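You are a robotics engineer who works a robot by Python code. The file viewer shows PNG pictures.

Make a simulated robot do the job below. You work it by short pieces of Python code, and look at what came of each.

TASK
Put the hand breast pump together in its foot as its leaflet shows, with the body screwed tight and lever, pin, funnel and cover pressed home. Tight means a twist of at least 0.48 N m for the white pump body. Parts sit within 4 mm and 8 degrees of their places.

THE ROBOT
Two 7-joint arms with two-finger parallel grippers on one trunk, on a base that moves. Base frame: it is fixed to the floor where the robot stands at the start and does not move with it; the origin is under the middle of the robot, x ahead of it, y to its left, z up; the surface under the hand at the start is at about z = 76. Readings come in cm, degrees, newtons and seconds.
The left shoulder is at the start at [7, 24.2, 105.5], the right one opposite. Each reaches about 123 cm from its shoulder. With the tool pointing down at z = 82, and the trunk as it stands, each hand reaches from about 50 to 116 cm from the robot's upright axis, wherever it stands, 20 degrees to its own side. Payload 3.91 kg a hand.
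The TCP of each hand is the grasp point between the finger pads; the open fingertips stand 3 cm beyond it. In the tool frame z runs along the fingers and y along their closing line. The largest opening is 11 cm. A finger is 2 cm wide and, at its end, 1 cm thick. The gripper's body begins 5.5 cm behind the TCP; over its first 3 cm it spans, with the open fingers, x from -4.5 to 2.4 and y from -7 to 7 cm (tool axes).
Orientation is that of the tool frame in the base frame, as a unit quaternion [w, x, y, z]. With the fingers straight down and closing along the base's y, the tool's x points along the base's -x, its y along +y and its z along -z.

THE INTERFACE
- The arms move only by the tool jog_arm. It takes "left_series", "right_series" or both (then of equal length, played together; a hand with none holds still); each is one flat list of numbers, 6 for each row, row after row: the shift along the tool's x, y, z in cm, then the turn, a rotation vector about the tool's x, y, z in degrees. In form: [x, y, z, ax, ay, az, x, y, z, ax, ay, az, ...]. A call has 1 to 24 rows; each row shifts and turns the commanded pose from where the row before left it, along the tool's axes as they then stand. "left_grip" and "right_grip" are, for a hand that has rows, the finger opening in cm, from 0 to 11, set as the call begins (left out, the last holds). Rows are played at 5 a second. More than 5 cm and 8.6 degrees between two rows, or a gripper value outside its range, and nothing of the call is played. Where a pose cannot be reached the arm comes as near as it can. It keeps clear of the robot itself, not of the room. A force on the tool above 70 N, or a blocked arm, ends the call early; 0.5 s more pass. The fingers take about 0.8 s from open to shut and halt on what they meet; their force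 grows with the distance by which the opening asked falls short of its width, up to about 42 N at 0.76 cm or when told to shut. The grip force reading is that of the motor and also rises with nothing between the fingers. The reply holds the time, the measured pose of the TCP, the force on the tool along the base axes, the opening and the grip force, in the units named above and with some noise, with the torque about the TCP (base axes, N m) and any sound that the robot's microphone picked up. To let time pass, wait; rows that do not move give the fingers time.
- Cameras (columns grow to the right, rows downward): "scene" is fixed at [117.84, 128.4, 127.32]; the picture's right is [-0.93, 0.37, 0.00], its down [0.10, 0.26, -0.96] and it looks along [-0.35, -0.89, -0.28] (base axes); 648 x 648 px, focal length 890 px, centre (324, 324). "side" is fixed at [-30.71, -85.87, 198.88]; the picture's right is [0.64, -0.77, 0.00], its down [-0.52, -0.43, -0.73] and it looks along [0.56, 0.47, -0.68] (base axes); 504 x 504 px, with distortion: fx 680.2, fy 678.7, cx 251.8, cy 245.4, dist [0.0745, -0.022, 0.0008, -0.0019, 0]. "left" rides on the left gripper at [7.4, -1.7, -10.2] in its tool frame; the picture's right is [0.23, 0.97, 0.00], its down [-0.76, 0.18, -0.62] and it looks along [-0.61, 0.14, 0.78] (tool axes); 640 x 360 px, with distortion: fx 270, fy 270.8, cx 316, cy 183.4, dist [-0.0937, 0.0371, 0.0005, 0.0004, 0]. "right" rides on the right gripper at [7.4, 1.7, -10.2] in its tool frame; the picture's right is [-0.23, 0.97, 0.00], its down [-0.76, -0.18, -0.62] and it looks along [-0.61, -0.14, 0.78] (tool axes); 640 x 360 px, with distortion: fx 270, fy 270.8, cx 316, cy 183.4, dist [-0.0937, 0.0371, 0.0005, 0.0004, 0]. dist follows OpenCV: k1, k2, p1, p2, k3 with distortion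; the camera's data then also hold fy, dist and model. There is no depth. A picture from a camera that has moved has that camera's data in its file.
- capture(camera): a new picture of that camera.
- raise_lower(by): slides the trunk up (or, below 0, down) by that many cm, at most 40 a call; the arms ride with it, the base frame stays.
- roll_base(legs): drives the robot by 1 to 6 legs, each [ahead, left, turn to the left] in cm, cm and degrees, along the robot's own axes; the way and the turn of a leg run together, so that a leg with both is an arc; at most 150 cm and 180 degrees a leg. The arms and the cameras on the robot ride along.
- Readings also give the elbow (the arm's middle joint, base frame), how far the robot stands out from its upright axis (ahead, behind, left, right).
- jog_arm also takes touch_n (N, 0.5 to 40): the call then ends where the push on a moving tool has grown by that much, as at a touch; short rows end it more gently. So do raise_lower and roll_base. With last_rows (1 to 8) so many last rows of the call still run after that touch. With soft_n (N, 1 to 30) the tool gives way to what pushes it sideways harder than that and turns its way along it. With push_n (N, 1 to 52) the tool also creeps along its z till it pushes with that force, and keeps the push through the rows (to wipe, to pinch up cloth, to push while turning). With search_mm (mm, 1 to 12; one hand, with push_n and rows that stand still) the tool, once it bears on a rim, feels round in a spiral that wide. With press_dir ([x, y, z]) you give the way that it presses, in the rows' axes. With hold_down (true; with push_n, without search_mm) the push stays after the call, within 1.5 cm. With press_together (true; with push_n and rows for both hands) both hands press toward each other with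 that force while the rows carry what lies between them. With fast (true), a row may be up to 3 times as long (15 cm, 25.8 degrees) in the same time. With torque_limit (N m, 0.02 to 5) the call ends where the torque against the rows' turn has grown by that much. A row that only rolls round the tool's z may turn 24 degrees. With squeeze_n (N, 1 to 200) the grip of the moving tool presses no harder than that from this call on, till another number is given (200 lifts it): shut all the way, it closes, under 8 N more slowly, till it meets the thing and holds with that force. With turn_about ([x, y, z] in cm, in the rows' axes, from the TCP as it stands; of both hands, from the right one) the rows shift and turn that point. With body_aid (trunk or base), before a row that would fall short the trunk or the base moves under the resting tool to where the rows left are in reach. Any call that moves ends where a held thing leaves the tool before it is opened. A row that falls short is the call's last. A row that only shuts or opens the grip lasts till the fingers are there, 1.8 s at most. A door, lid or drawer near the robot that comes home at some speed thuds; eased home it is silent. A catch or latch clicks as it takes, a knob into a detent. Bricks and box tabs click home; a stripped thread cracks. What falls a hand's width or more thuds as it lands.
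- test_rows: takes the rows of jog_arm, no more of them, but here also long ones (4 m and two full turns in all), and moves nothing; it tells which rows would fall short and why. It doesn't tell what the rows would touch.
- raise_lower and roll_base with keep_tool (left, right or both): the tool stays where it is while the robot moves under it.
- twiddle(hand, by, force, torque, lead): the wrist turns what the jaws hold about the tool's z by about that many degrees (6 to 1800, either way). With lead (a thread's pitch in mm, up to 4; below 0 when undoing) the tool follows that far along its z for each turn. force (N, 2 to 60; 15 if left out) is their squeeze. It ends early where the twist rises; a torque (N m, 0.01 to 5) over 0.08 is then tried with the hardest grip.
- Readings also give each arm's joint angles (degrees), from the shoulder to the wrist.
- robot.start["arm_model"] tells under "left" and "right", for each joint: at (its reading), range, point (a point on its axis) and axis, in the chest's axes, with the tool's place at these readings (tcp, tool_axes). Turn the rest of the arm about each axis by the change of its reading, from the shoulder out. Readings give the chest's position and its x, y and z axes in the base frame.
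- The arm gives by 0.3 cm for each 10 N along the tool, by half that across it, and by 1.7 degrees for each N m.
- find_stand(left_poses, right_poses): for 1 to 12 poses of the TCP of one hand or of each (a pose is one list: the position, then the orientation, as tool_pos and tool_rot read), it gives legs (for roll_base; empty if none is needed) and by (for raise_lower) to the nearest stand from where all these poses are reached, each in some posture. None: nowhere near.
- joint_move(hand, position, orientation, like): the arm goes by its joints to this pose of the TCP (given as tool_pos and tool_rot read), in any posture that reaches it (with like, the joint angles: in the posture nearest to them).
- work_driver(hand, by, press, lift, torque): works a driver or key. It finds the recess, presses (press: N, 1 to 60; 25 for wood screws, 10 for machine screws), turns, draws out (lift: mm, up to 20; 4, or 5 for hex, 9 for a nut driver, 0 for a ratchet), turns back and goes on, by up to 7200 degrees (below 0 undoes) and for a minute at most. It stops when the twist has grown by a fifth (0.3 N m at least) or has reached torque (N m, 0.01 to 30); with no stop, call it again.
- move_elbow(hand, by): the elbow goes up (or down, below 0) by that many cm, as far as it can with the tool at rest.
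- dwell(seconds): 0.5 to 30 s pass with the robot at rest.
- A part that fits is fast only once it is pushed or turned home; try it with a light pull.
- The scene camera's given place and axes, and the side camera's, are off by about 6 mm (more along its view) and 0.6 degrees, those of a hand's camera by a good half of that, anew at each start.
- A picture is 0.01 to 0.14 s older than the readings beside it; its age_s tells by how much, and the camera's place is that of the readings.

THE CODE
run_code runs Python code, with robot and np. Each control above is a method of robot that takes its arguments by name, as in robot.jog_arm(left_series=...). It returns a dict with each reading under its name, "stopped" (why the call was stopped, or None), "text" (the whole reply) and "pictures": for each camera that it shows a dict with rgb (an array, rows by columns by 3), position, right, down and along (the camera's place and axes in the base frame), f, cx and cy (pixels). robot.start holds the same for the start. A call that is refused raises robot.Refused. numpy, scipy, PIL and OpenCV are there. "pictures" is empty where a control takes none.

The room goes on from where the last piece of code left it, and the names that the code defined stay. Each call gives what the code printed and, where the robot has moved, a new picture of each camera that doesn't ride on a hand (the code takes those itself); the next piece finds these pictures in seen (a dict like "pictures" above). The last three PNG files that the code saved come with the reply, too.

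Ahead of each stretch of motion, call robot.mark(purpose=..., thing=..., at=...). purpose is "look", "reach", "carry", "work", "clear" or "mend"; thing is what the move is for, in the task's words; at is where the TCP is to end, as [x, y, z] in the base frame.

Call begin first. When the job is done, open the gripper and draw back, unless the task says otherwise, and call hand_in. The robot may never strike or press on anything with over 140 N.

Request:
begin()

```text
The code runs in /workdir/runs/start0.
t: 0.0
left_tool_pos: [63.18, 11.23, 110.25]
left_tool_rot: [-0.001, 0.0, 1.0, 0.0]
left_wrist_force: [0.5, -0.5, -0.5]
left_wrist_torque: [0.01, 0.0, -0.03]
left_opening: 11.0
left_gripper_force: 0.0
left_joint angles: [90.4, 38.2, -61.6, 116.0, -76.7, 115.2, -99.1]
left_elbow: [51.71, 55.06, 107.6]
right_tool_pos: [64.15, -44.66, 101.68]
right_tool_rot: [-0.001, 0.0, 1.0, 0.001]
right_wrist_force: [-0.5, -0.1, 0.5]
right_wrist_torque: [0.06, 0.0, 0.0]
right_opening: 11.01
right_gripper_force: 0.0
right_joint angles: [68.5, 68.5, -45.4, 115.7, -86.7, 115.2, -135.2]
right_elbow: [28.73, -73.68, 99.82]
trunk travel left (down, up): [-50.0, 44.0]
robot x, y, heading: [-0.01, 0.27, -0.3]
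stands out: [70.9, 27.0, 64.2, 83.3]
chest position: [0.93, -0.19, 105.41]
chest axes: [[1.0, 0.0, -0.0086], [0.0, 1.0, 0.002], [0.0086, -0.002, 1.0]]
at 0 s; pictures: scene, side
```

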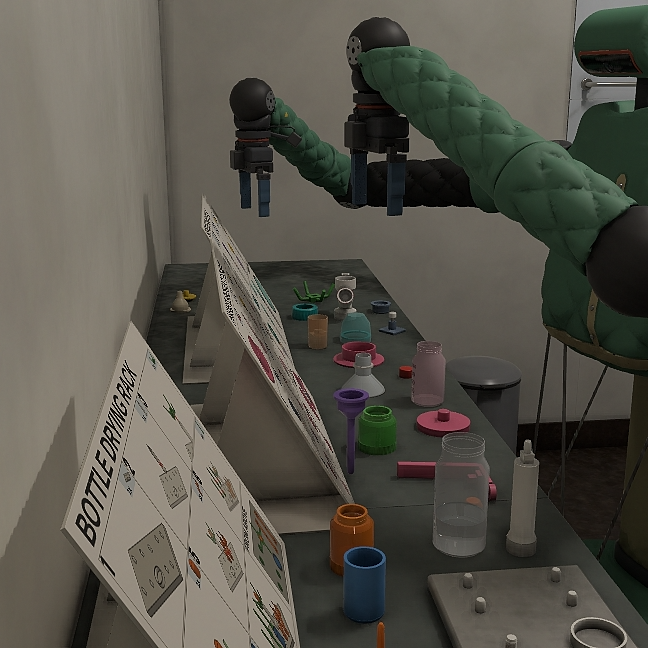

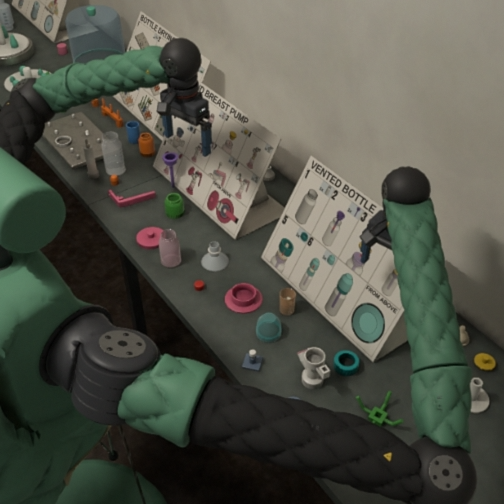

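```python
from PIL import Image
import cv2, json
print(robot.start.keys())
print(robot.start['arm_model'])
P={}
for c in ['left','right','scene','side']:
    r=robot.capture(camera=c)
    P[c]=r['pictures'][c]
    print(c,{k:v for k,v in P[c].items() if k!='rgb'})
def save(im,name,s=1,box=None,gain=1.0):
    a=im['rgb'] if isinstance(im,dict) else im
    a=np.asarray(a)
    if box: a=a[box[1]:box[3],box[0]:box[2]]
    a=np.clip(a.astype(float)*gain,0,255).astype(np.uint8)
    I=Image.fromarray(a)
    I=I.resize((int(I.width*s),int(I.height*s)),Image.LANCZOS)
    I.save(name)
save(P['left'],'l.png',2.5)
save(P['right'],'r.png',2.5)
save(P['side'],'s.png',3)
```

```text
dict_keys(['stopped', 'text', 't', 'left_tool_pos', 'left_tool_rot', 'left_wrist_force', 'left_wrist_torque', 'left_opening', 'left_gripper_force', 'left_joint angles', 'left_elbow', 'right_tool_pos', 'right_tool_rot', 'right_wrist_force', 'right_wrist_torque', 'right_opening', 'right_gripper_force', 'right_joint angles', 'right_elbow', 'trunk travel left (down, up)', 'robot x, y, heading', 'stands out', 'chest position', 'chest axes', 'pictures', 'arm_model'])
{'left': {'at': [90.41, 38.18, -61.65, 116.05, -76.69, 115.2, -99.11], 'range': [[-66.0, 170.0], [-23.0, 147.0], [-147.0, 147.0], [2.0, 144.0], [-164.0, 164.0], [-115.0, 115.0], [-172.0, 172.0]], 'point': [[6.09, 15.8, 0.09], [6.09, 24.47, 0.08], [18.84, 34.49, 0.26], [50.58, 55.33, 2.48], [56.26, 42.02, 10.19], [60.91, 11.73, 24.81], [61.0, 11.72, 19.31]], 'axis': [[0.0, -1.0, 0.002], [-0.0158, 0.002, 0.9999], [-0.786, -0.6182, -0.0112], [0.3074, -0.3751, -0.8745], [-0.1368, 0.8921, -0.4307], [0.9872, 0.1589, 0.0157], [-0.0163, 0.0029, 0.9999]], 'slides': [False, False, False, False, False, False, False], 'tcp': [61.22, 11.68, 5.81], 'tool_axes': [[-0.9999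, -0.0006, -0.0163], [-0.0005, 1.0, -0.0029], [0.0163, -0.0029, -0.9999]]}, 'right': {'at': [68.55, 68.5, -45.36, 115.7, -86.74, 115.17, -135.21], 'range': [[-66.0, 170.0], [-23.0, 147.0], [-147.0, 147.0], [2.0, 144.0], [-164.0, 164.0], [-115.0, 115.0], [-172.0, 172.0]], 'point': [[6.09, -15.37, 0.16], [6.09, -24.03, 0.18], [11.64, -39.13, -1.92], [27.82, -73.39, -5.26], [40.51, -65.87, 1.91], [62.07, -44.17, 16.62], [62.16, -44.19, 11.12]], 'axis': [[0.0, -1.0, 0.002], [-0.3576, -0.0019, -0.9339], [0.3423, -0.9307, -0.1292], [-0.356, -0.2557, 0.8988], [0.6351, 0.6393, 0.4334], [-0.7046, 0.7095, -0.014], [0.0163, -0.0035, -0.9999]], 'slides': [False, False, False, False, False, False, False], 'tcp': [62.38, -44.24, -2.37], 'tool_axes': [[-0.9999, -0.0003, -0.0163], [-0.0002, 1.0, -0.0035], [0.0163, -0.0035, -0.9999]]}}
left {'position': array([ 55.71,   9.65, 120.14]), 'right': array([-2.289e-01,  9.734e-01,  4.000e-04]), 'down': array([0.7616, 0.1789, 0.6229]), 'along': array([ 0.6063,  0.1428, -0.7823]), 'f': 270.0, 'cx': 316.0, 'cy': 183.4, 'fy': 270.8, 'dist': array([-0.0937,  0.0371,  0.0005,  0.0004,  0.    ]), 'model': 'radial', 'age_s': 0.023}
right {'position': array([ 56.74, -42.88, 111.98]), 'right': array([2.263e-01, 9.740e-01, 5.000e-04]), 'down': array([ 0.7624, -0.1775,  0.6223]), 'along': array([ 0.6063, -0.1405, -0.7828]), 'f': 270.0, 'cx': 316.0, 'cy': 183.4, 'fy': 270.8, 'dist': array([-0.0937,  0.0371,  0.0005,  0.0004,  0.    ]), 'model': 'radial', 'age_s': 0.038}
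scene {'position': array([117.84, 128.4 , 127.32]), 'right': array([-0.9293,  0.3693,  0.    ]), 'down': array([ 0.1034,  0.2602, -0.96  ]), 'along': array([-0.3545, -0.8922, -0.28  ]), 'f': 890.2, 'cx': 324.0, 'cy': 324.0, 'age_s': 0.042}
side {'position': array([-30.71, -85.87, 198.88]), 'right': array([ 0.6405, -0.768 ,  0.    ]), 'down': array([-0.5208, -0.4343, -0.7349]), 'along': array([ 0.5644,  0.4707, -0.6781]), 'f': 680.2, 'cx': 251.8, 'cy': 245.4, 'fy': 678.7, 'dist': array([ 0.0745, -0.022 ,  0.0008, -0.0019,  0.    ]), 'model': 'radial', 'age_s': 0.038}
at 0 s; pictures: l.png, r.png, s.png
```

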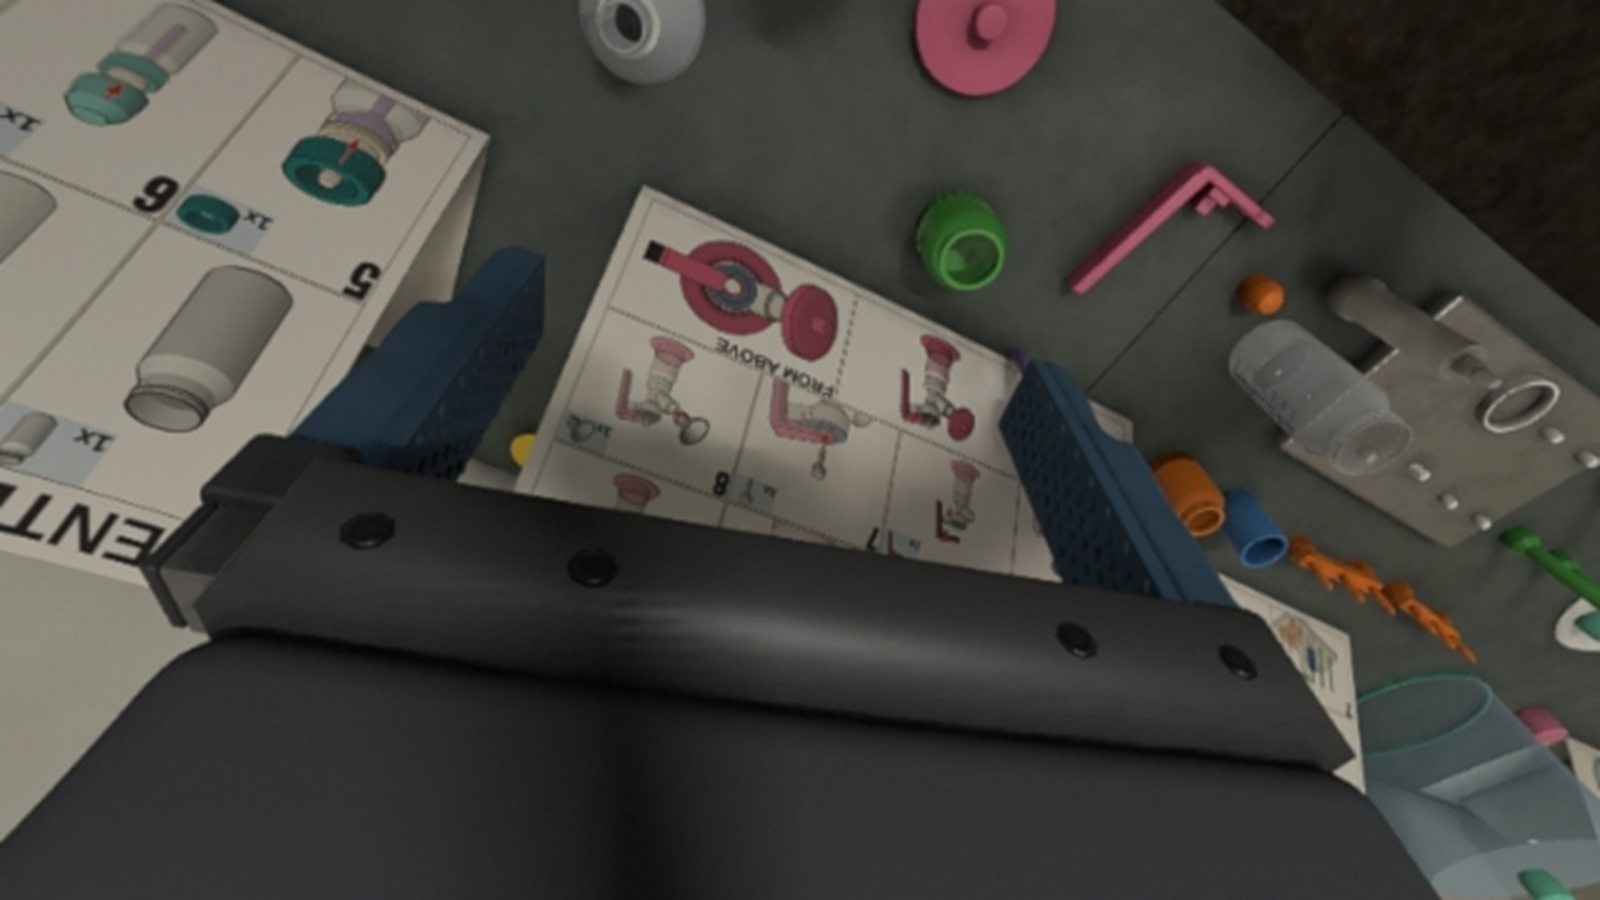

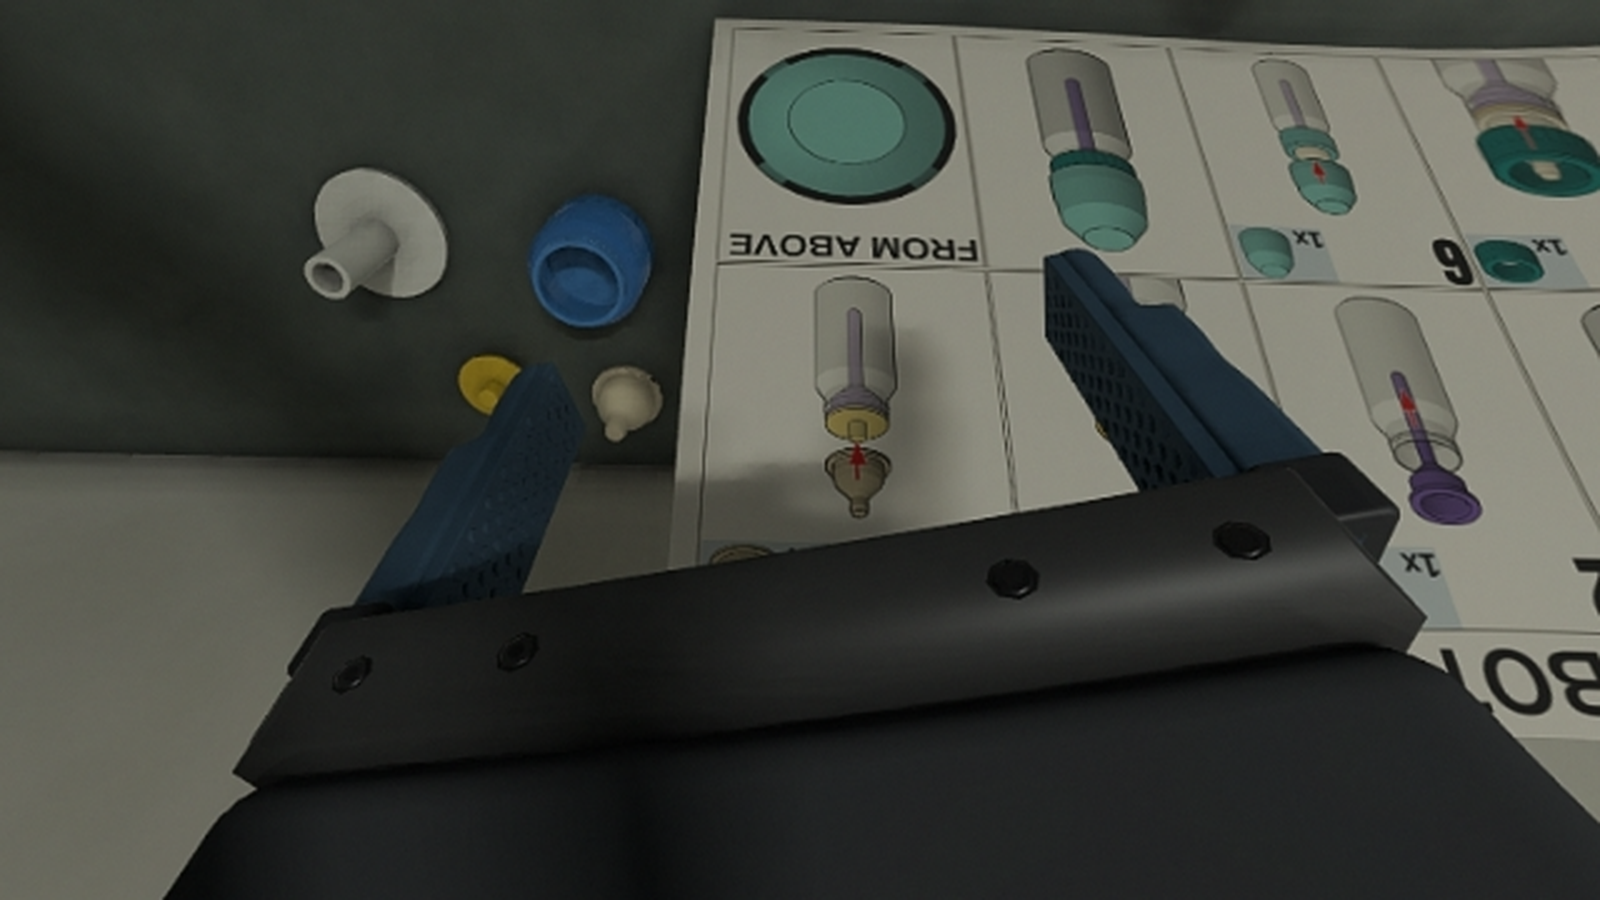

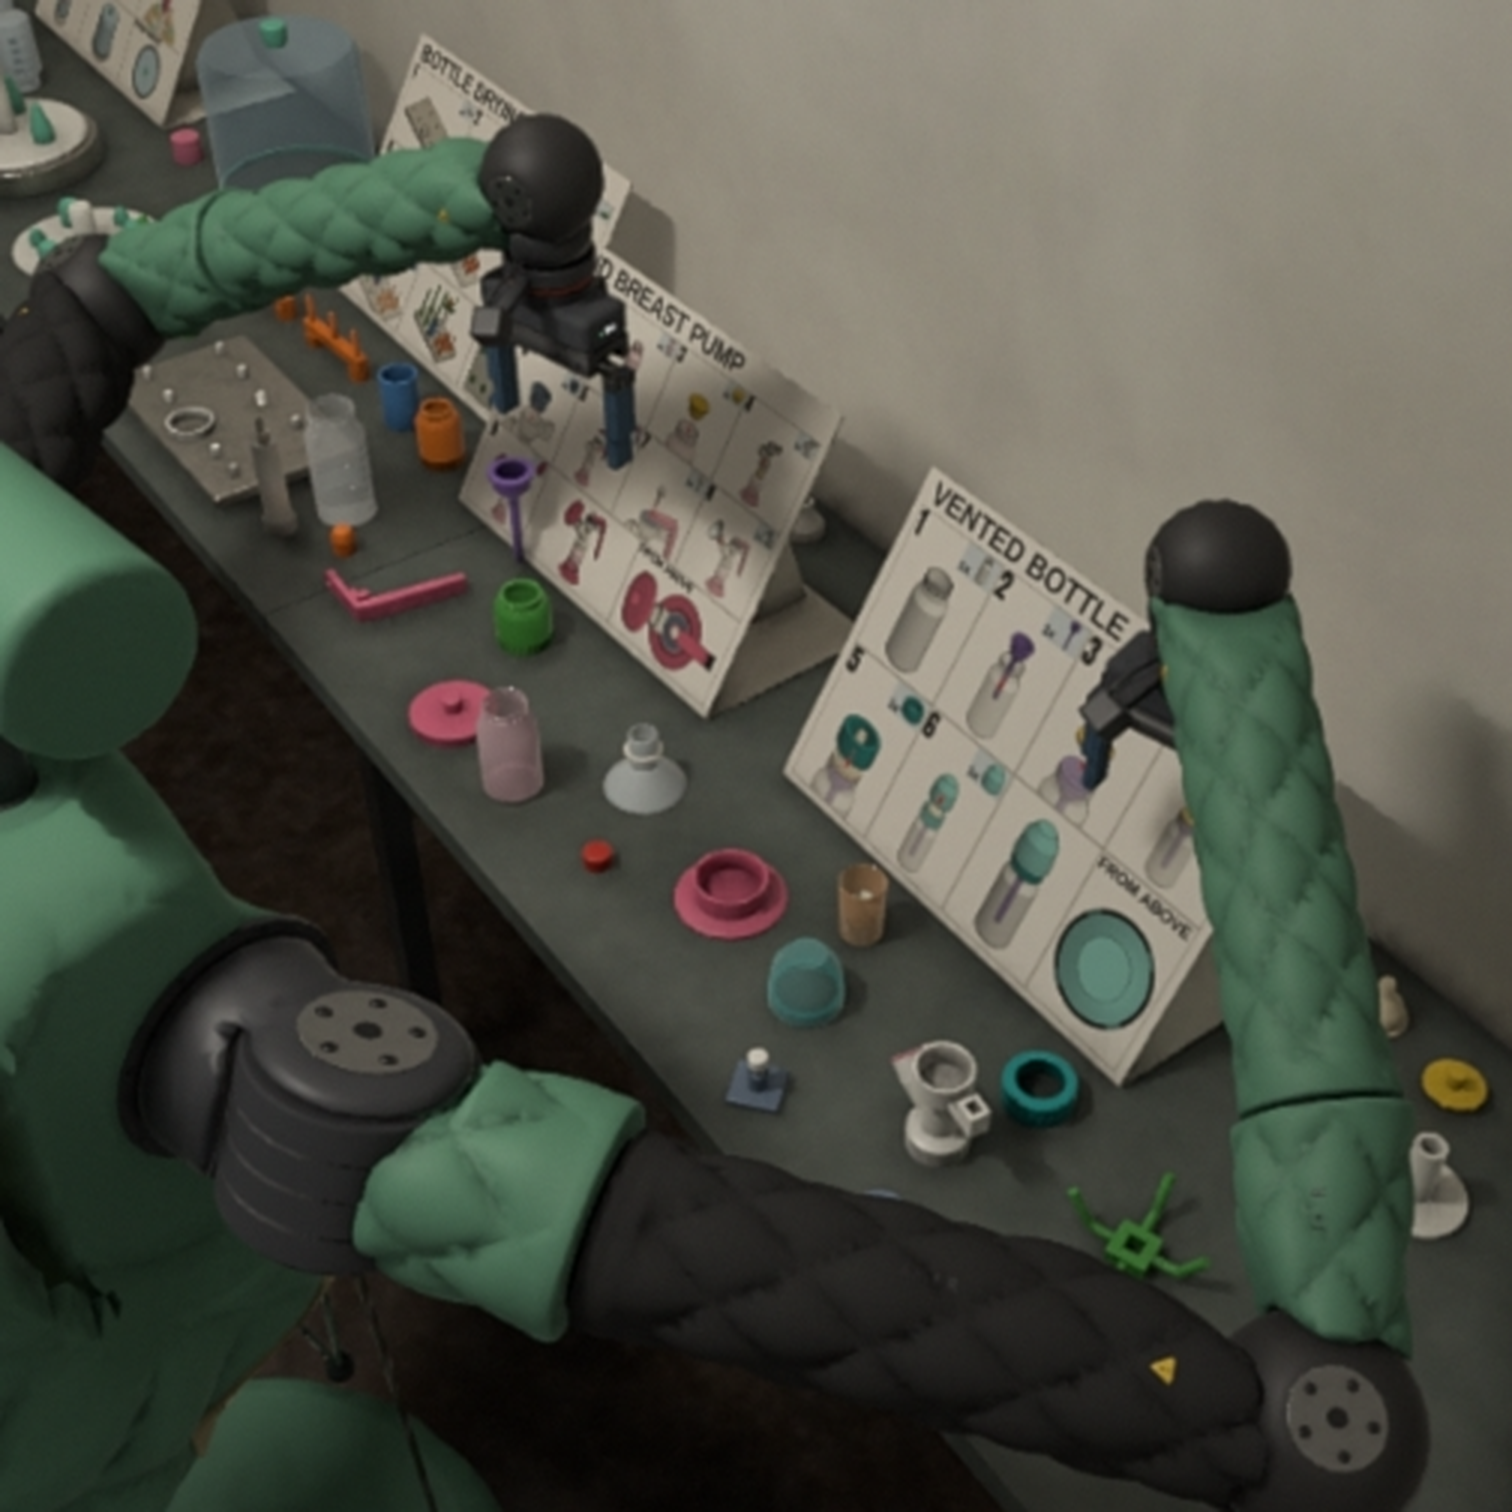

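```python
from scipy.spatial.transform import Rotation as Rot
def K_(p): return np.array([[p['f'],0,p['cx']],[0,p.get('fy',p['f']),p['cy']],[0,0,1.]])
def D_(p): return np.array(p.get('dist',np.zeros(5)),float)
def Rc(p):
    M=np.array([p['right'],p['down'],p['along']],float).T
    U,_,Vt=np.linalg.svd(M); return U@Vt
def ray(p,uv):
    n=cv2.undistortPointsIter(np.array([[uv]],float),K_(p),D_(p),None,None,(cv2.TERM_CRITERIA_COUNT|cv2.TERM_CRITERIA_EPS,100,1e-9))[0,0]
    d=Rc(p)@np.array([n[0],n[1],1.]); return np.array(p['position'],float),d/np.linalg.norm(d)
def onz(p,uv,z):
    o,d=ray(p,uv); return o+d*(z-o[2])/d[2]
def proj(p,X):
    X=np.atleast_2d(np.array(X,float)); Y=(X-np.array(p['position']))@Rc(p)
    x=Y[:,0]/Y[:,2]; y=Y[:,1]/Y[:,2]; k1,k2,p1,p2,k3=D_(p); r2=x*x+y*y
    f=1+k1*r2+k2*r2*r2+k3*r2**3
    xd=x*f+2*p1*x*y+p2*(r2+2*x*x); yd=y*f+p1*(r2+2*y*y)+2*p2*x*y
    Kk=K_(p); return np.stack([Kk[0,0]*xd+Kk[0,2],Kk[1,1]*yd+Kk[1,2]],1)
def tri(obs):
    A=np.zeros((3,3));b=np.zeros(3);rs=[]
    for p,uv in obs:
        o,d=ray(p,uv);M=np.eye(3)-np.outer(d,d);A+=M;b+=M@o;rs.append((o,M))
    X=np.linalg.solve(A,b); return X,[round(float(np.linalg.norm(M@(X-o))),2) for o,M in rs]
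def grab(c,n=6):
    ps=[robot.capture(camera=c)['pictures'][c] for _ in range(n)]
    p=dict(ps[-1]); p['rgb']=np.mean([np.asarray(q['rgb'],float) for q in ps],0)
    for k in ['position','right','down','along']: p[k]=np.mean([q[k] for q in ps],0)
    return p
np.set_printoptions(precision=2,suppress=True)
S0=grab('side',10);C0=grab('scene',10);L0=grab('left',10);R0=grab('right',4)
def s3(u,v): return ((u+.5)/3-.5,(v+.5)/3-.5)
def s25(u,v): return ((u+.5)/2.5-.5,(v+.5)/2.5-.5)
print('leaflet BR',tri([(S0,s3(708,717)),(L0,s25(645,185))]))
print('cover knob',tri([(S0,s3(453,702)),(L0,s25(991,24)),(C0,(443,412))]))
print('funnel top',tri([(S0,s3(643,733)),(L0,s25(628,22)),(C0,(363,355))]))
print('bottle top',tri([(S0,s3(506,697)),(C0,(428,344))]))
print('foot top',tri([(S0,s3(732,875)),(C0,(358,346))]))
print('red',tri([(S0,s3(597,852)),(C0,(407,369))]))
print('pin',tri([(S0,s3(758,1056)),(C0,(393,313))]))
print('body',tri([(S0,s3(944,1067)),(C0,(345,275))]))
for n,uv in dict(TL=(600,250),TR=(842,417),BL=(458,497),BR=(708,717)).items(): print(n,onz(S0,s3(*uv),76))
print('TR',tri([(S0,s3(842,417)),(C0,(212,246))]))
save(C0,'c.png',4,(260,240,560,560),1.5)
save(S0,'s.png',8,(140,70,300,250),1.3)
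```

```text
leaflet BR (array([69.86,  3.63, 77.16]), [0.02, 0.02])
cover knob (array([56.35, 21.25, 78.13]), [0.4, 0.35, 0.05])
funnel top (array([60.77,  2.71, 81.97]), [0.23, 0.27, 0.29])
bottle top (array([54.08, 11.93, 85.63]), [0.11, 0.11])
foot top (array([ 55.6 , -11.42,  78.56]), [0.09, 0.09])
red (array([51.35, -0.31, 77.23]), [0.05, 0.05])
pin (array([ 41.93, -25.43,  79.74]), [0.02, 0.02])
body (array([ 46.54, -38.73,  84.95]), [0.17, 0.17])
TL [125.56  68.69  76.  ]
TR [116.26  24.78  76.  ]
BL [79.85 45.75 76.  ]
BR [70.84  4.48 76.  ]
TR (array([ 85.45,   1.7 , 101.6 ]), [0.14, 0.14])
at 0 s; pictures: c.png, s.png
```

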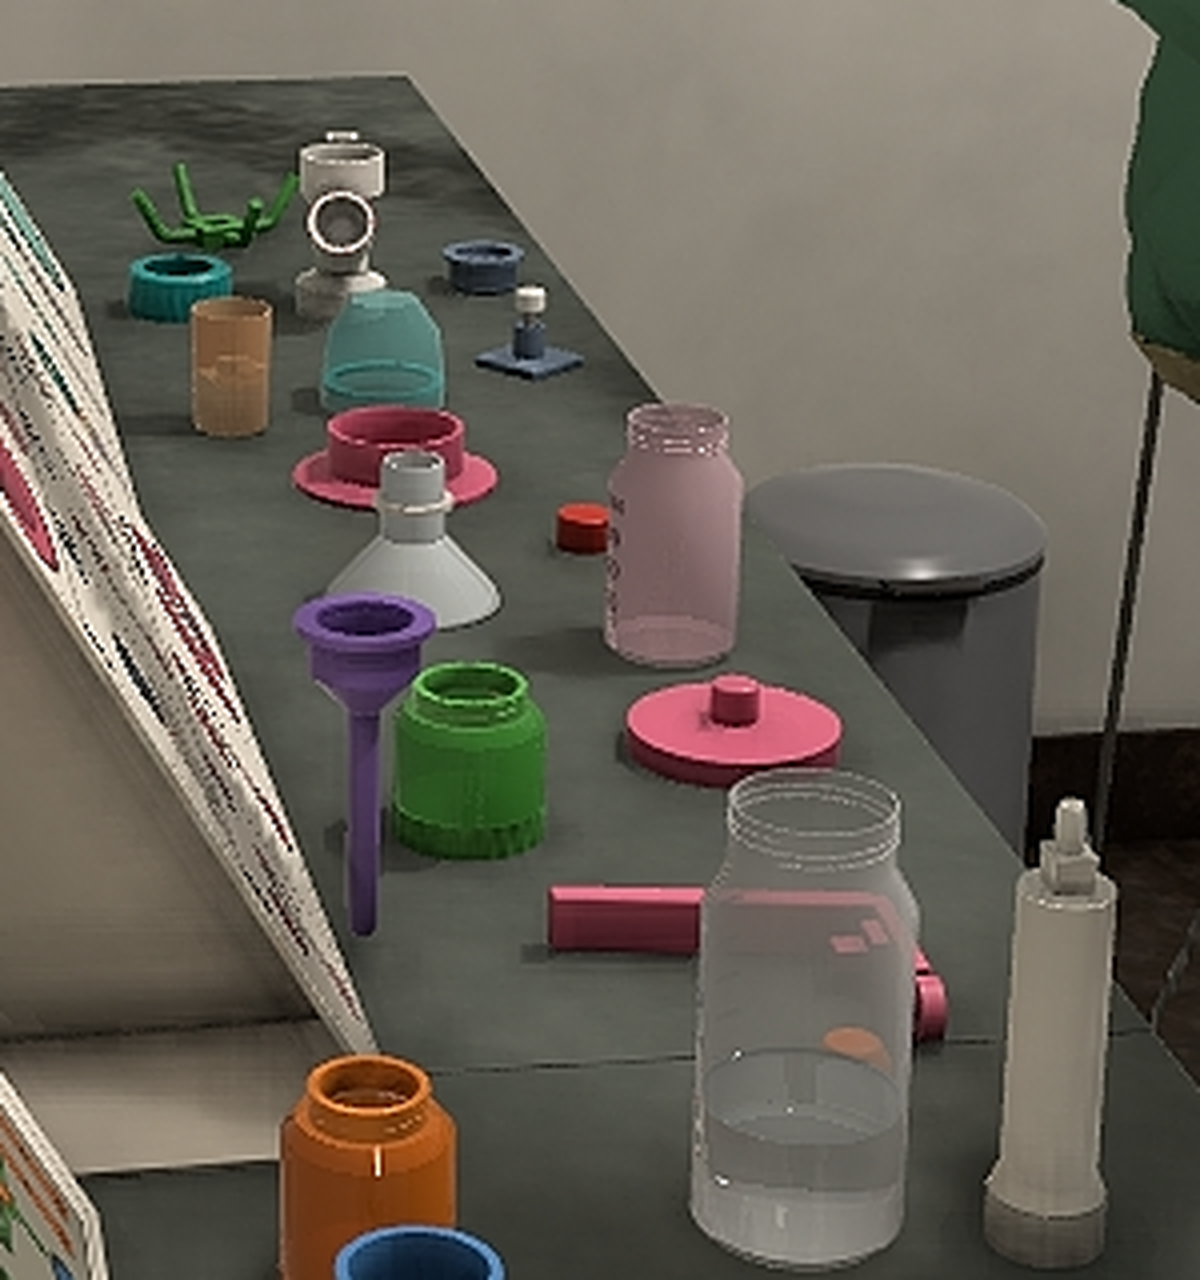

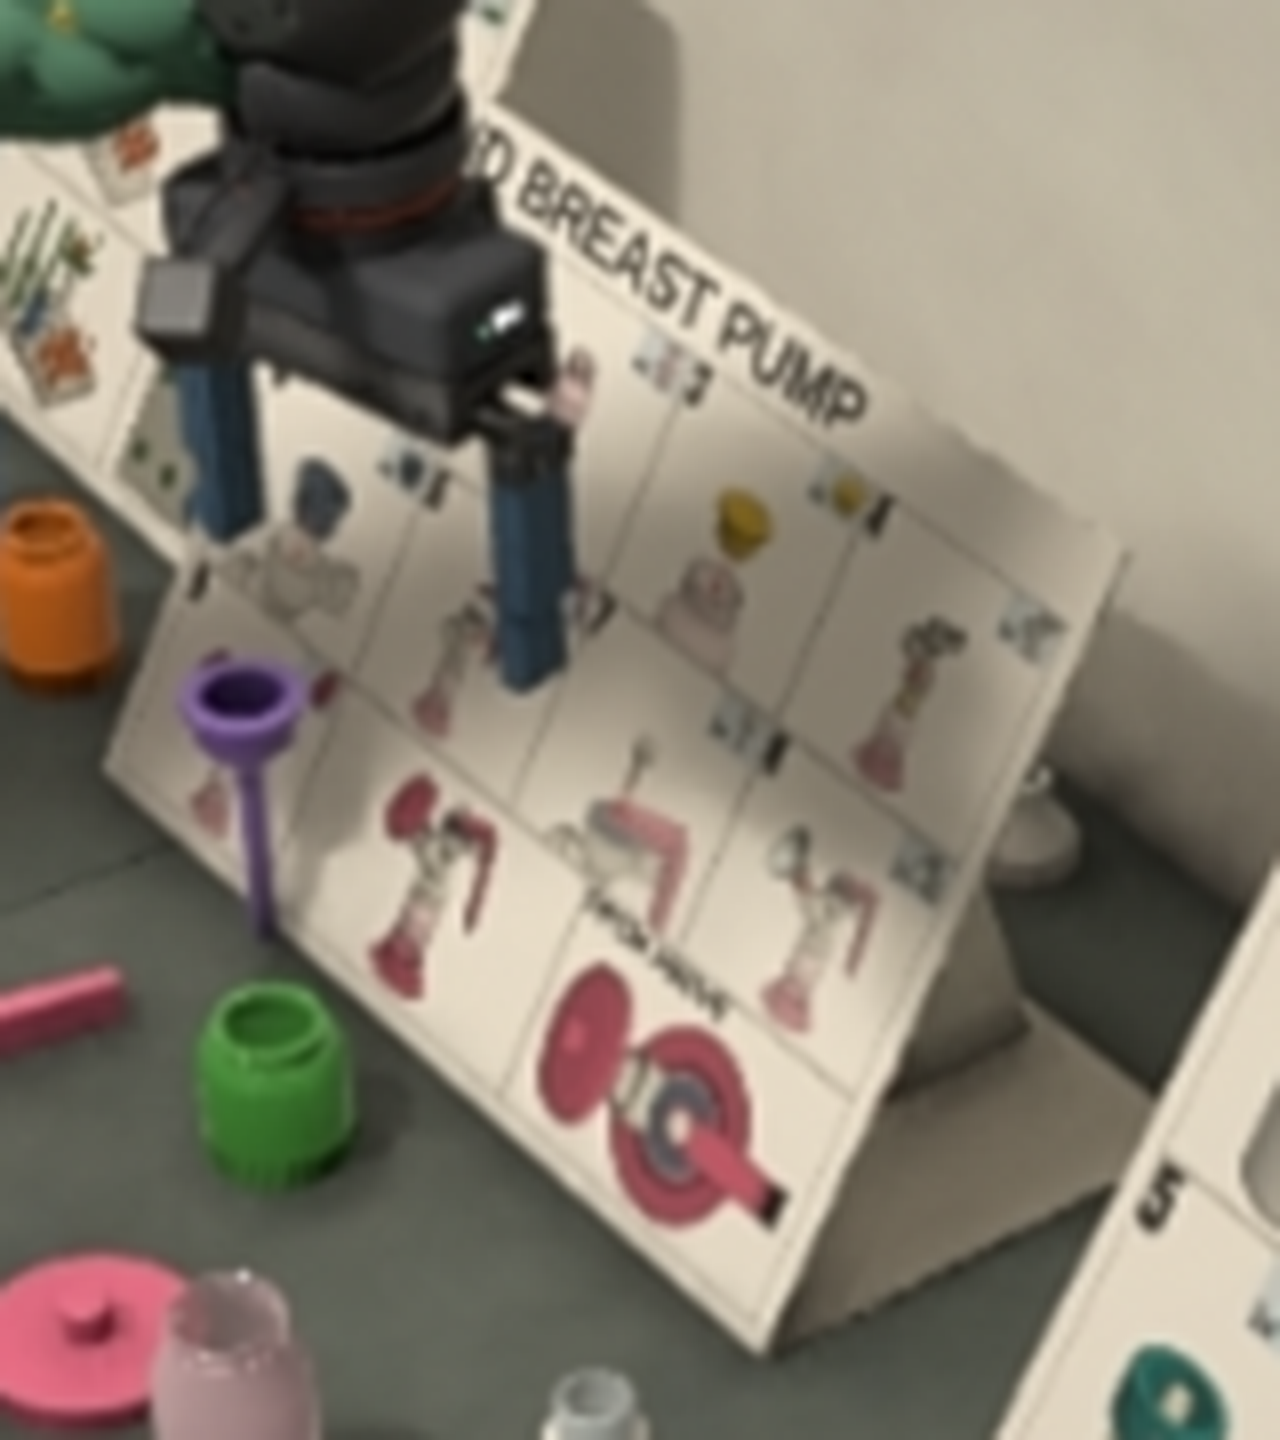

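```python
print('yellow',onz(L0,s25(530,450),77), 'white',onz(S0,s3(805,525),77), onz(L0,s25(490,478),77))
# orthographic map from side camera
def ortho(p,z,x0,x1,y0,y1,s=10):
    xs=np.arange(x1,x0,-1/s); ys=np.arange(y1,y0,-1/s)
    Y,X=np.meshgrid(ys,xs); pts=np.stack([X.ravel(),Y.ravel(),np.full(X.size,z)],1)
    uv=proj(p,pts).reshape(X.shape+(2,)).astype(np.float32)
    dep=((pts-p['position'])@Rc(p)[:,2]).reshape(X.shape)
    uv[dep<=0.5]=-10
    return cv2.remap(np.asarray(p['rgb'],np.float32),uv[...,0],uv[...,1],cv2.INTER_CUBIC)
def gridded(a,x0,x1,y0,y1,s,step=10,gain=1.4):
    a=np.ascontiguousarray(np.clip(a*gain,0,255).astype(np.uint8)); b=a.copy()
    for x in np.arange(np.ceil(x0/step)*step,x1,step):
        v=int(round((x1-x)*s)); cv2.line(b,(0,v),(a.shape[1],v),(255,255,0),1); cv2.putText(a,'%g'%x,(2,v-2),0,0.5,(255,255,0),1)
    for y in np.arange(np.ceil(y0/step)*step,y1,step):
        u=int(round((y1-y)*s)); cv2.line(b,(u,0),(u,a.shape[0]),(255,255,0),1); cv2.putText(a,'%g'%y,(u+2,14),0,0.5,(255,255,0),1)
    return (0.7*a+0.3*b).astype(np.uint8)
save(gridded(ortho(S0,76,20,115,-80,70,10),20,115,-80,70,10),'m.png')
save(gridded(ortho(L0,76,40,115,-20,70,14),40,115,-20,70,14),'m2.png')
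save(L0,'l.png',6,(180,60,470,240),1.5)
```

```text
yellow [93.08 -3.49 77.  ] white [97.72 14.96 77.  ] [96.97 -6.93 77.  ]
at 0 s; pictures: m.png, m2.png, l.png
```

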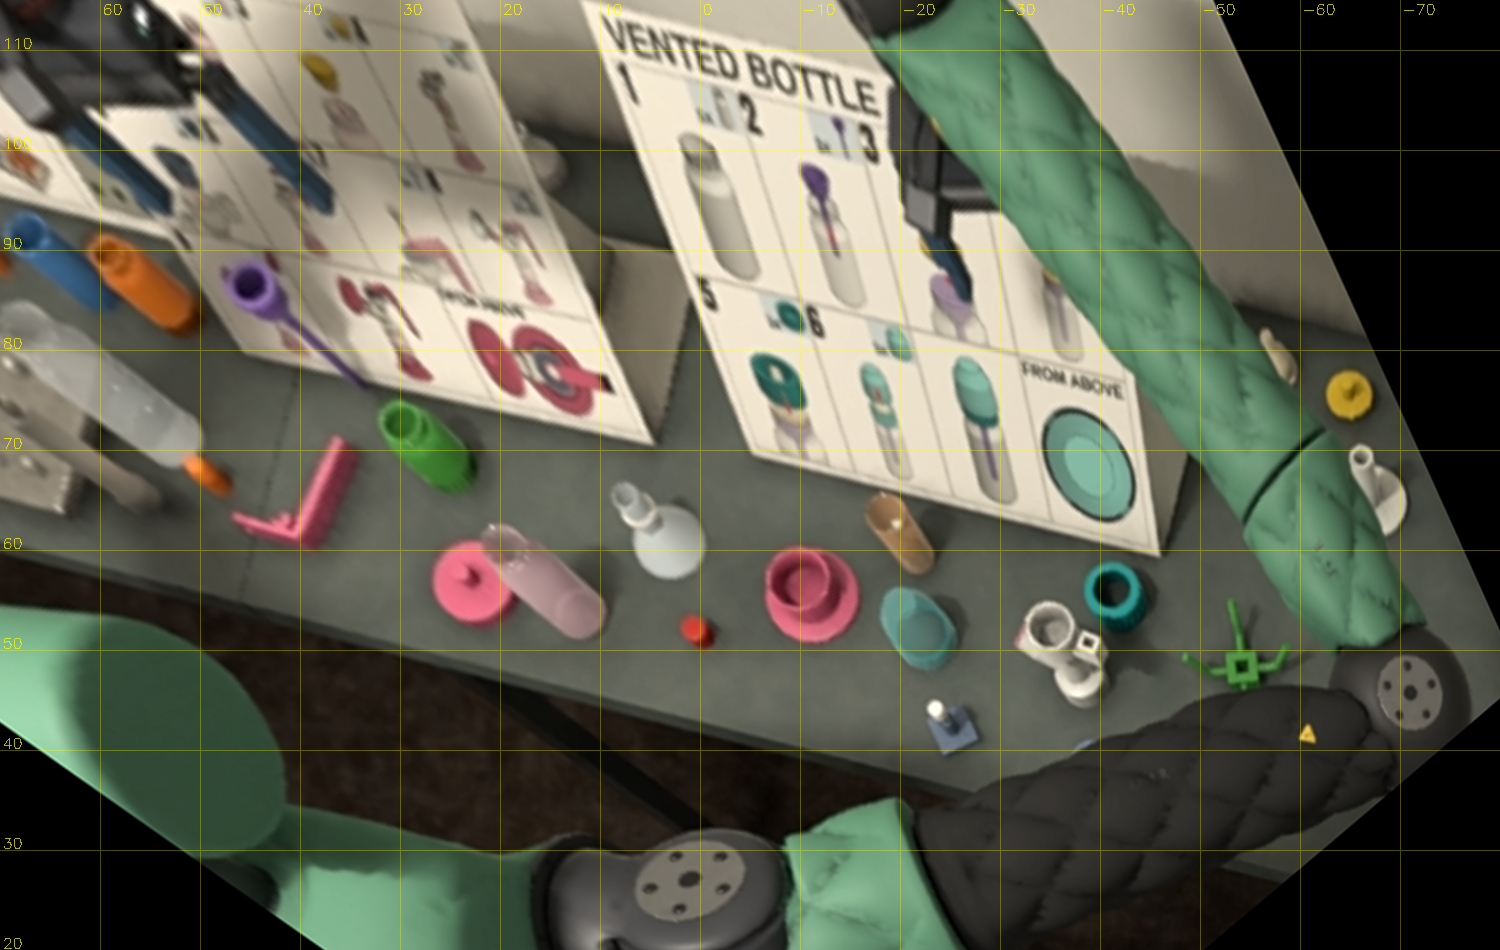

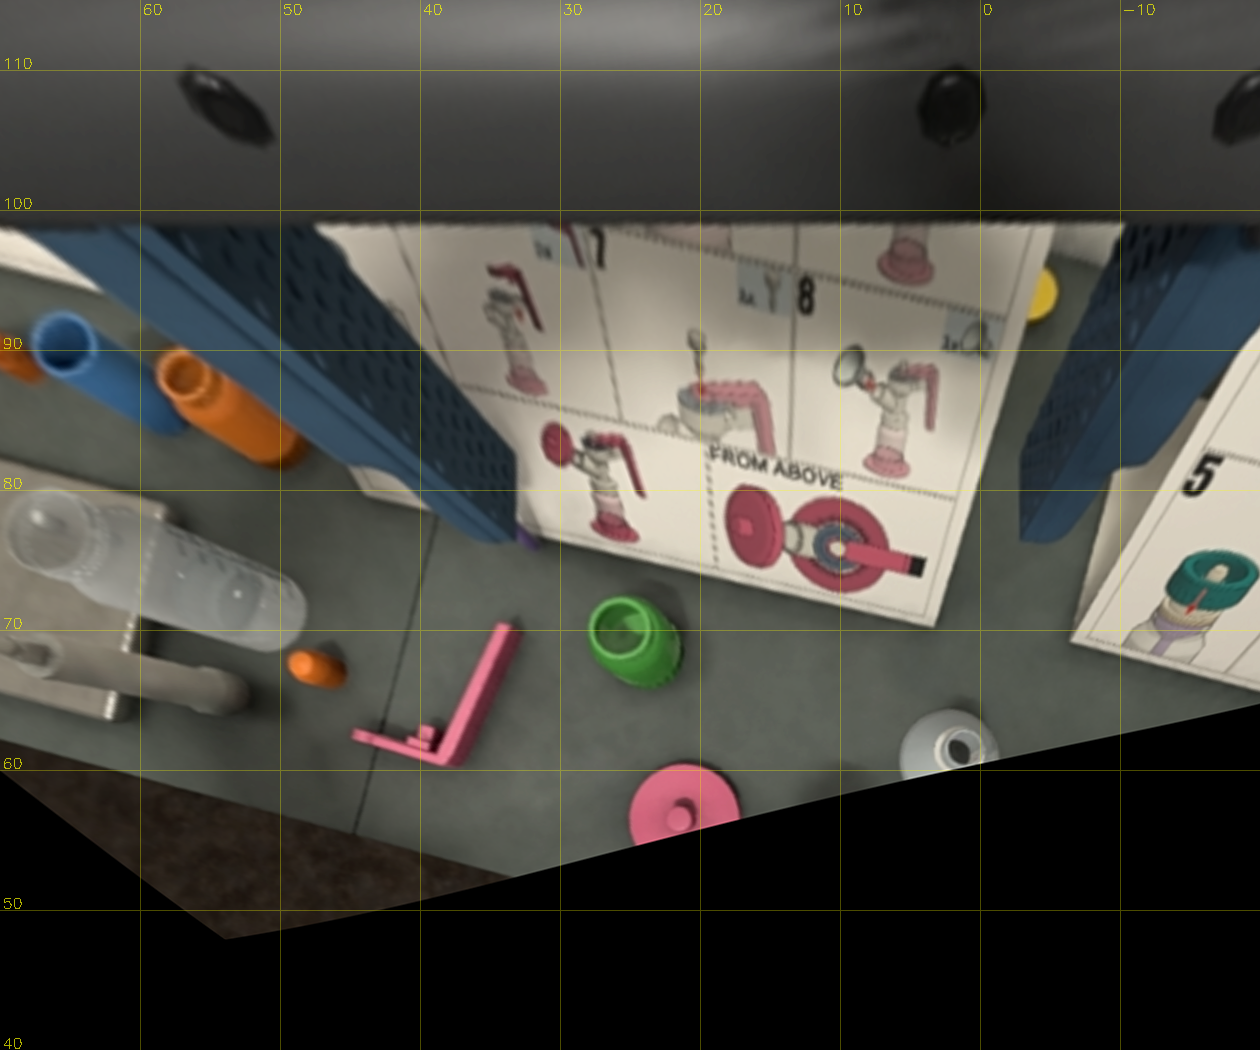

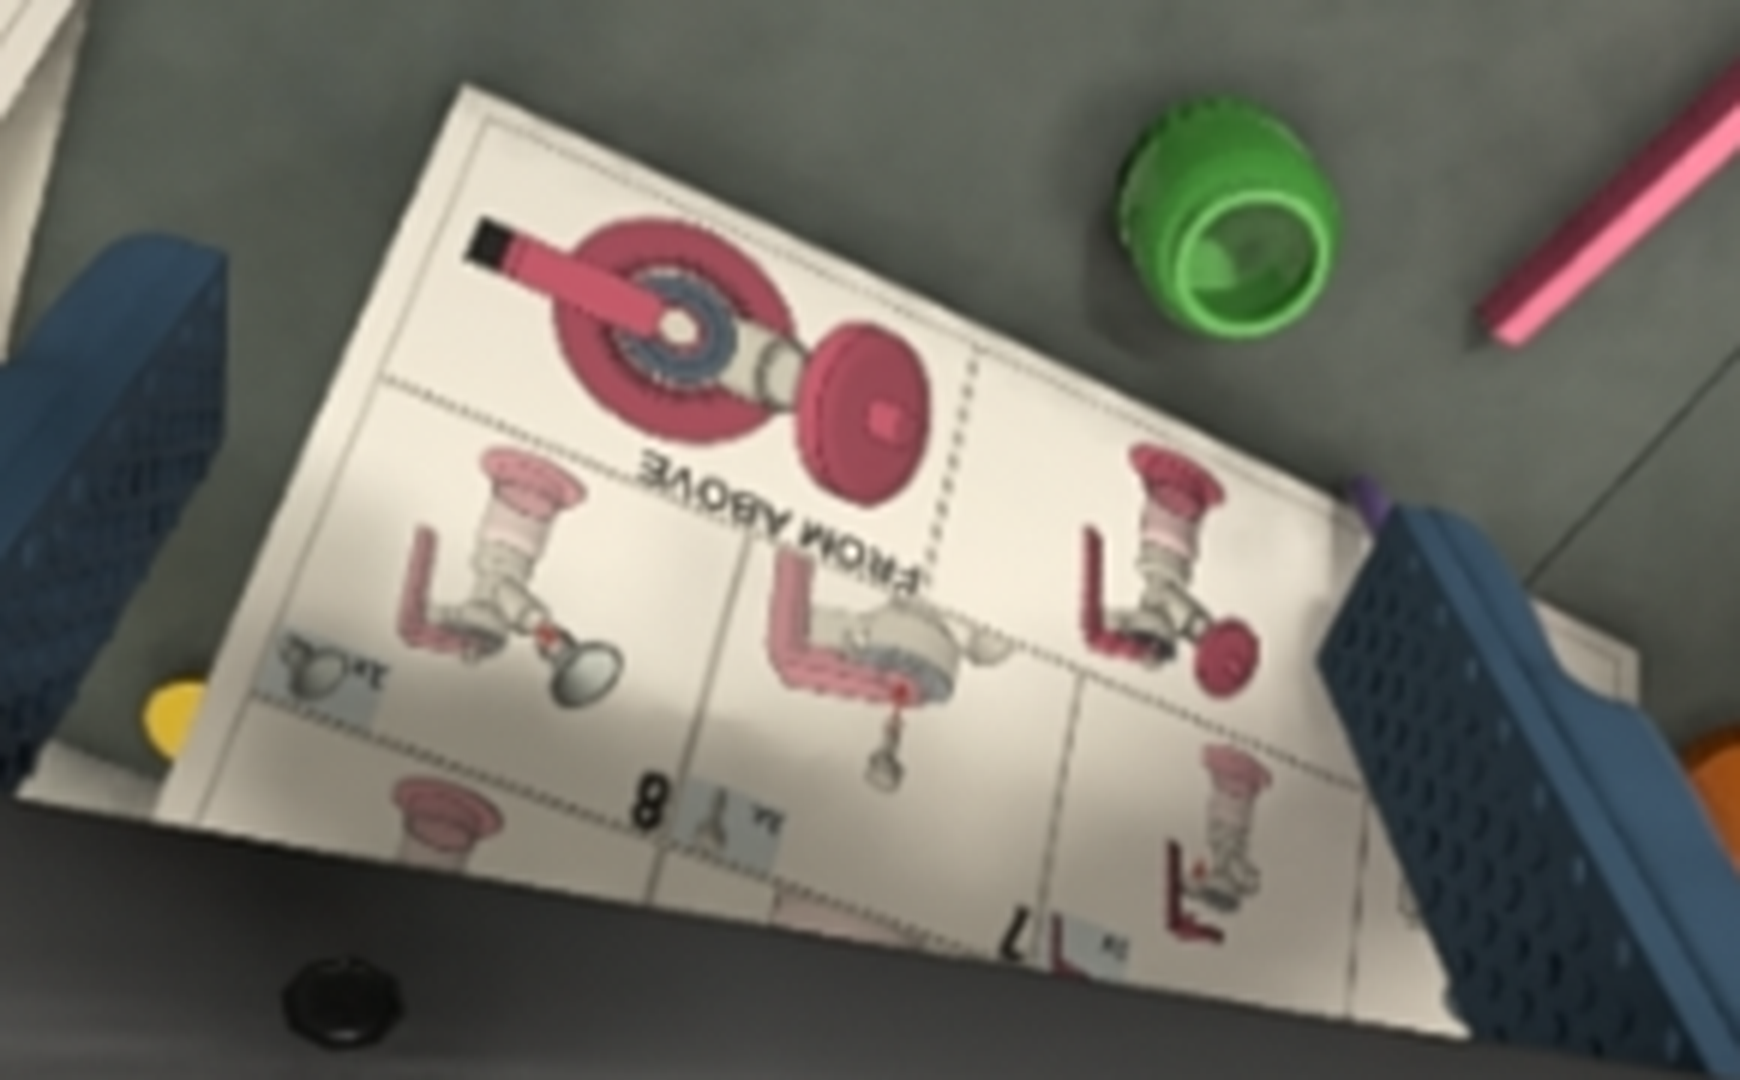

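```python
from scipy.optimize import least_squares
from scipy.spatial.transform import Slerp
AM=robot.start['arm_model']
def q2R(q): return Rot.from_quat([q[1],q[2],q[3],q[0]]).as_matrix()
def R2q(R):
    q=Rot.from_matrix(R).as_quat(); return [float(q[3]),float(q[0]),float(q[1]),float(q[2])]
def unit(v): v=np.array(v,float); return v/np.linalg.norm(v)
def rotv(ax,deg): return Rot.from_rotvec(unit(ax)*np.radians(deg)).as_matrix()
def Rz(a): return rotv([0,0,1],a)
def fk_chest(h,q):
    m=AM[h];R=np.eye(3);t=np.zeros(3);pts=[]
    for i in range(7):
        p=np.array(m['point'][i]);pts.append(R@p+t)
        Ri=rotv(m['axis'][i],q[i]-m['at'][i]); t=R@(p-Ri@p)+t; R=R@Ri
    return R@np.array(m['tcp'])+t,R@np.array(m['tool_axes']).T,np.array(pts)
def chest(st): return np.array(st['chest position']),np.array(st['chest axes']).T
def fk(h,q,ch):
    p,R,pts=fk_chest(h,q); return ch[0]+ch[1]@p,ch[1]@R,ch[0]+pts@ch[1].T
ST=robot.capture(camera='side')
ST=dict(robot.start)
for h in ['left','right']:
    print(fk(h,ST[h+'_joint angles'],chest(ST)))
def ik(h,p,R,ch,q0,w=0.003):
    lo,hi=np.array(AM[h]['range']).T; q0=np.clip(q0,lo+1e-3,hi-1e-3)
    def f(q):
        pp,RR,_=fk(h,q,ch); return np.r_[pp-p,np.degrees(Rot.from_matrix(RR@R.T).as_rotvec())*0.5,w*(q-q0)]
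    s=least_squares(f,q0,bounds=(lo,hi),max_nfev=60); return s.x,np.linalg.norm(s.fun[:6])
# orientation: az = heading of the fingers' lean, tilt = lean from straight down, roll about tool z
R_DOWN=np.diag([-1.,1,-1])
def ori(az,tilt,roll=0): return Rz(az)@rotv([0,1,0],-tilt)@R_DOWN@Rz(roll)
def pose(h,st=None):
    st=st or ST; return np.array(st[h+'_tool_pos'],float),q2R(st[h+'_tool_rot'])
print(ori(0,30))
print(robot.test_rows(left_series=[5,0,0,0,0,0])['text'])
print(robot.find_stand(right_poses=[[39,-39,80]+R2q(ori(0,0)),[42,-25,82]+R2q(ori(0,0)),[55.6,-11.4,98]+R2q(ori(0,0)),[92,-3.5,80]+R2q(ori(-14,10))],left_poses=[[62,38,80]+R2q(ori(0,0)),[55.6,-11.4,83]+R2q(ori(-60,65))]))
```

```text
(array([ 62.24,  11.51, 110.75]), array([[-1.  , -0.  ,  0.01],
       [-0.  ,  1.  , -0.  ],
       [-0.01, -0.  , -1.  ]]), array([[  7.02,  15.61, 105.48],
       [  7.02,  24.28, 105.49],
       [ 19.77,  34.3 , 105.57],
       [ 51.52,  55.15, 107.56],
       [ 57.28,  41.84, 115.21],
       [ 62.09,  11.54, 129.76],
       [ 62.13,  11.54, 124.26]]))
(array([ 63.27, -44.42, 102.33]), array([[-1.  , -0.  ,  0.01],
       [-0.  ,  1.  , -0.  ],
       [-0.01, -0.  , -1.  ]]), array([[  7.02, -15.56, 105.49],
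       [  7.02, -24.22, 105.49],
       [ 12.55, -39.32, 103.31],
       [ 28.7 , -73.57,  99.74],
       [ 41.46, -66.06, 106.8 ],
       [ 63.17, -44.38, 121.33],
       [ 63.2 , -44.39, 115.83]]))
[[-0.87  0.    0.5 ]
 [ 0.    1.    0.  ]
 [-0.5   0.   -0.87]]
every row is in reach
{'stopped': None, 'text': 'legs: [[0.0, 15.0, 0.0]]\nby: 10.0', 'legs': [[0.0, 15.0, 0.0]], 'by': 10.0, 'pictures': {}}
at 0 s; pictures: scene, side
```

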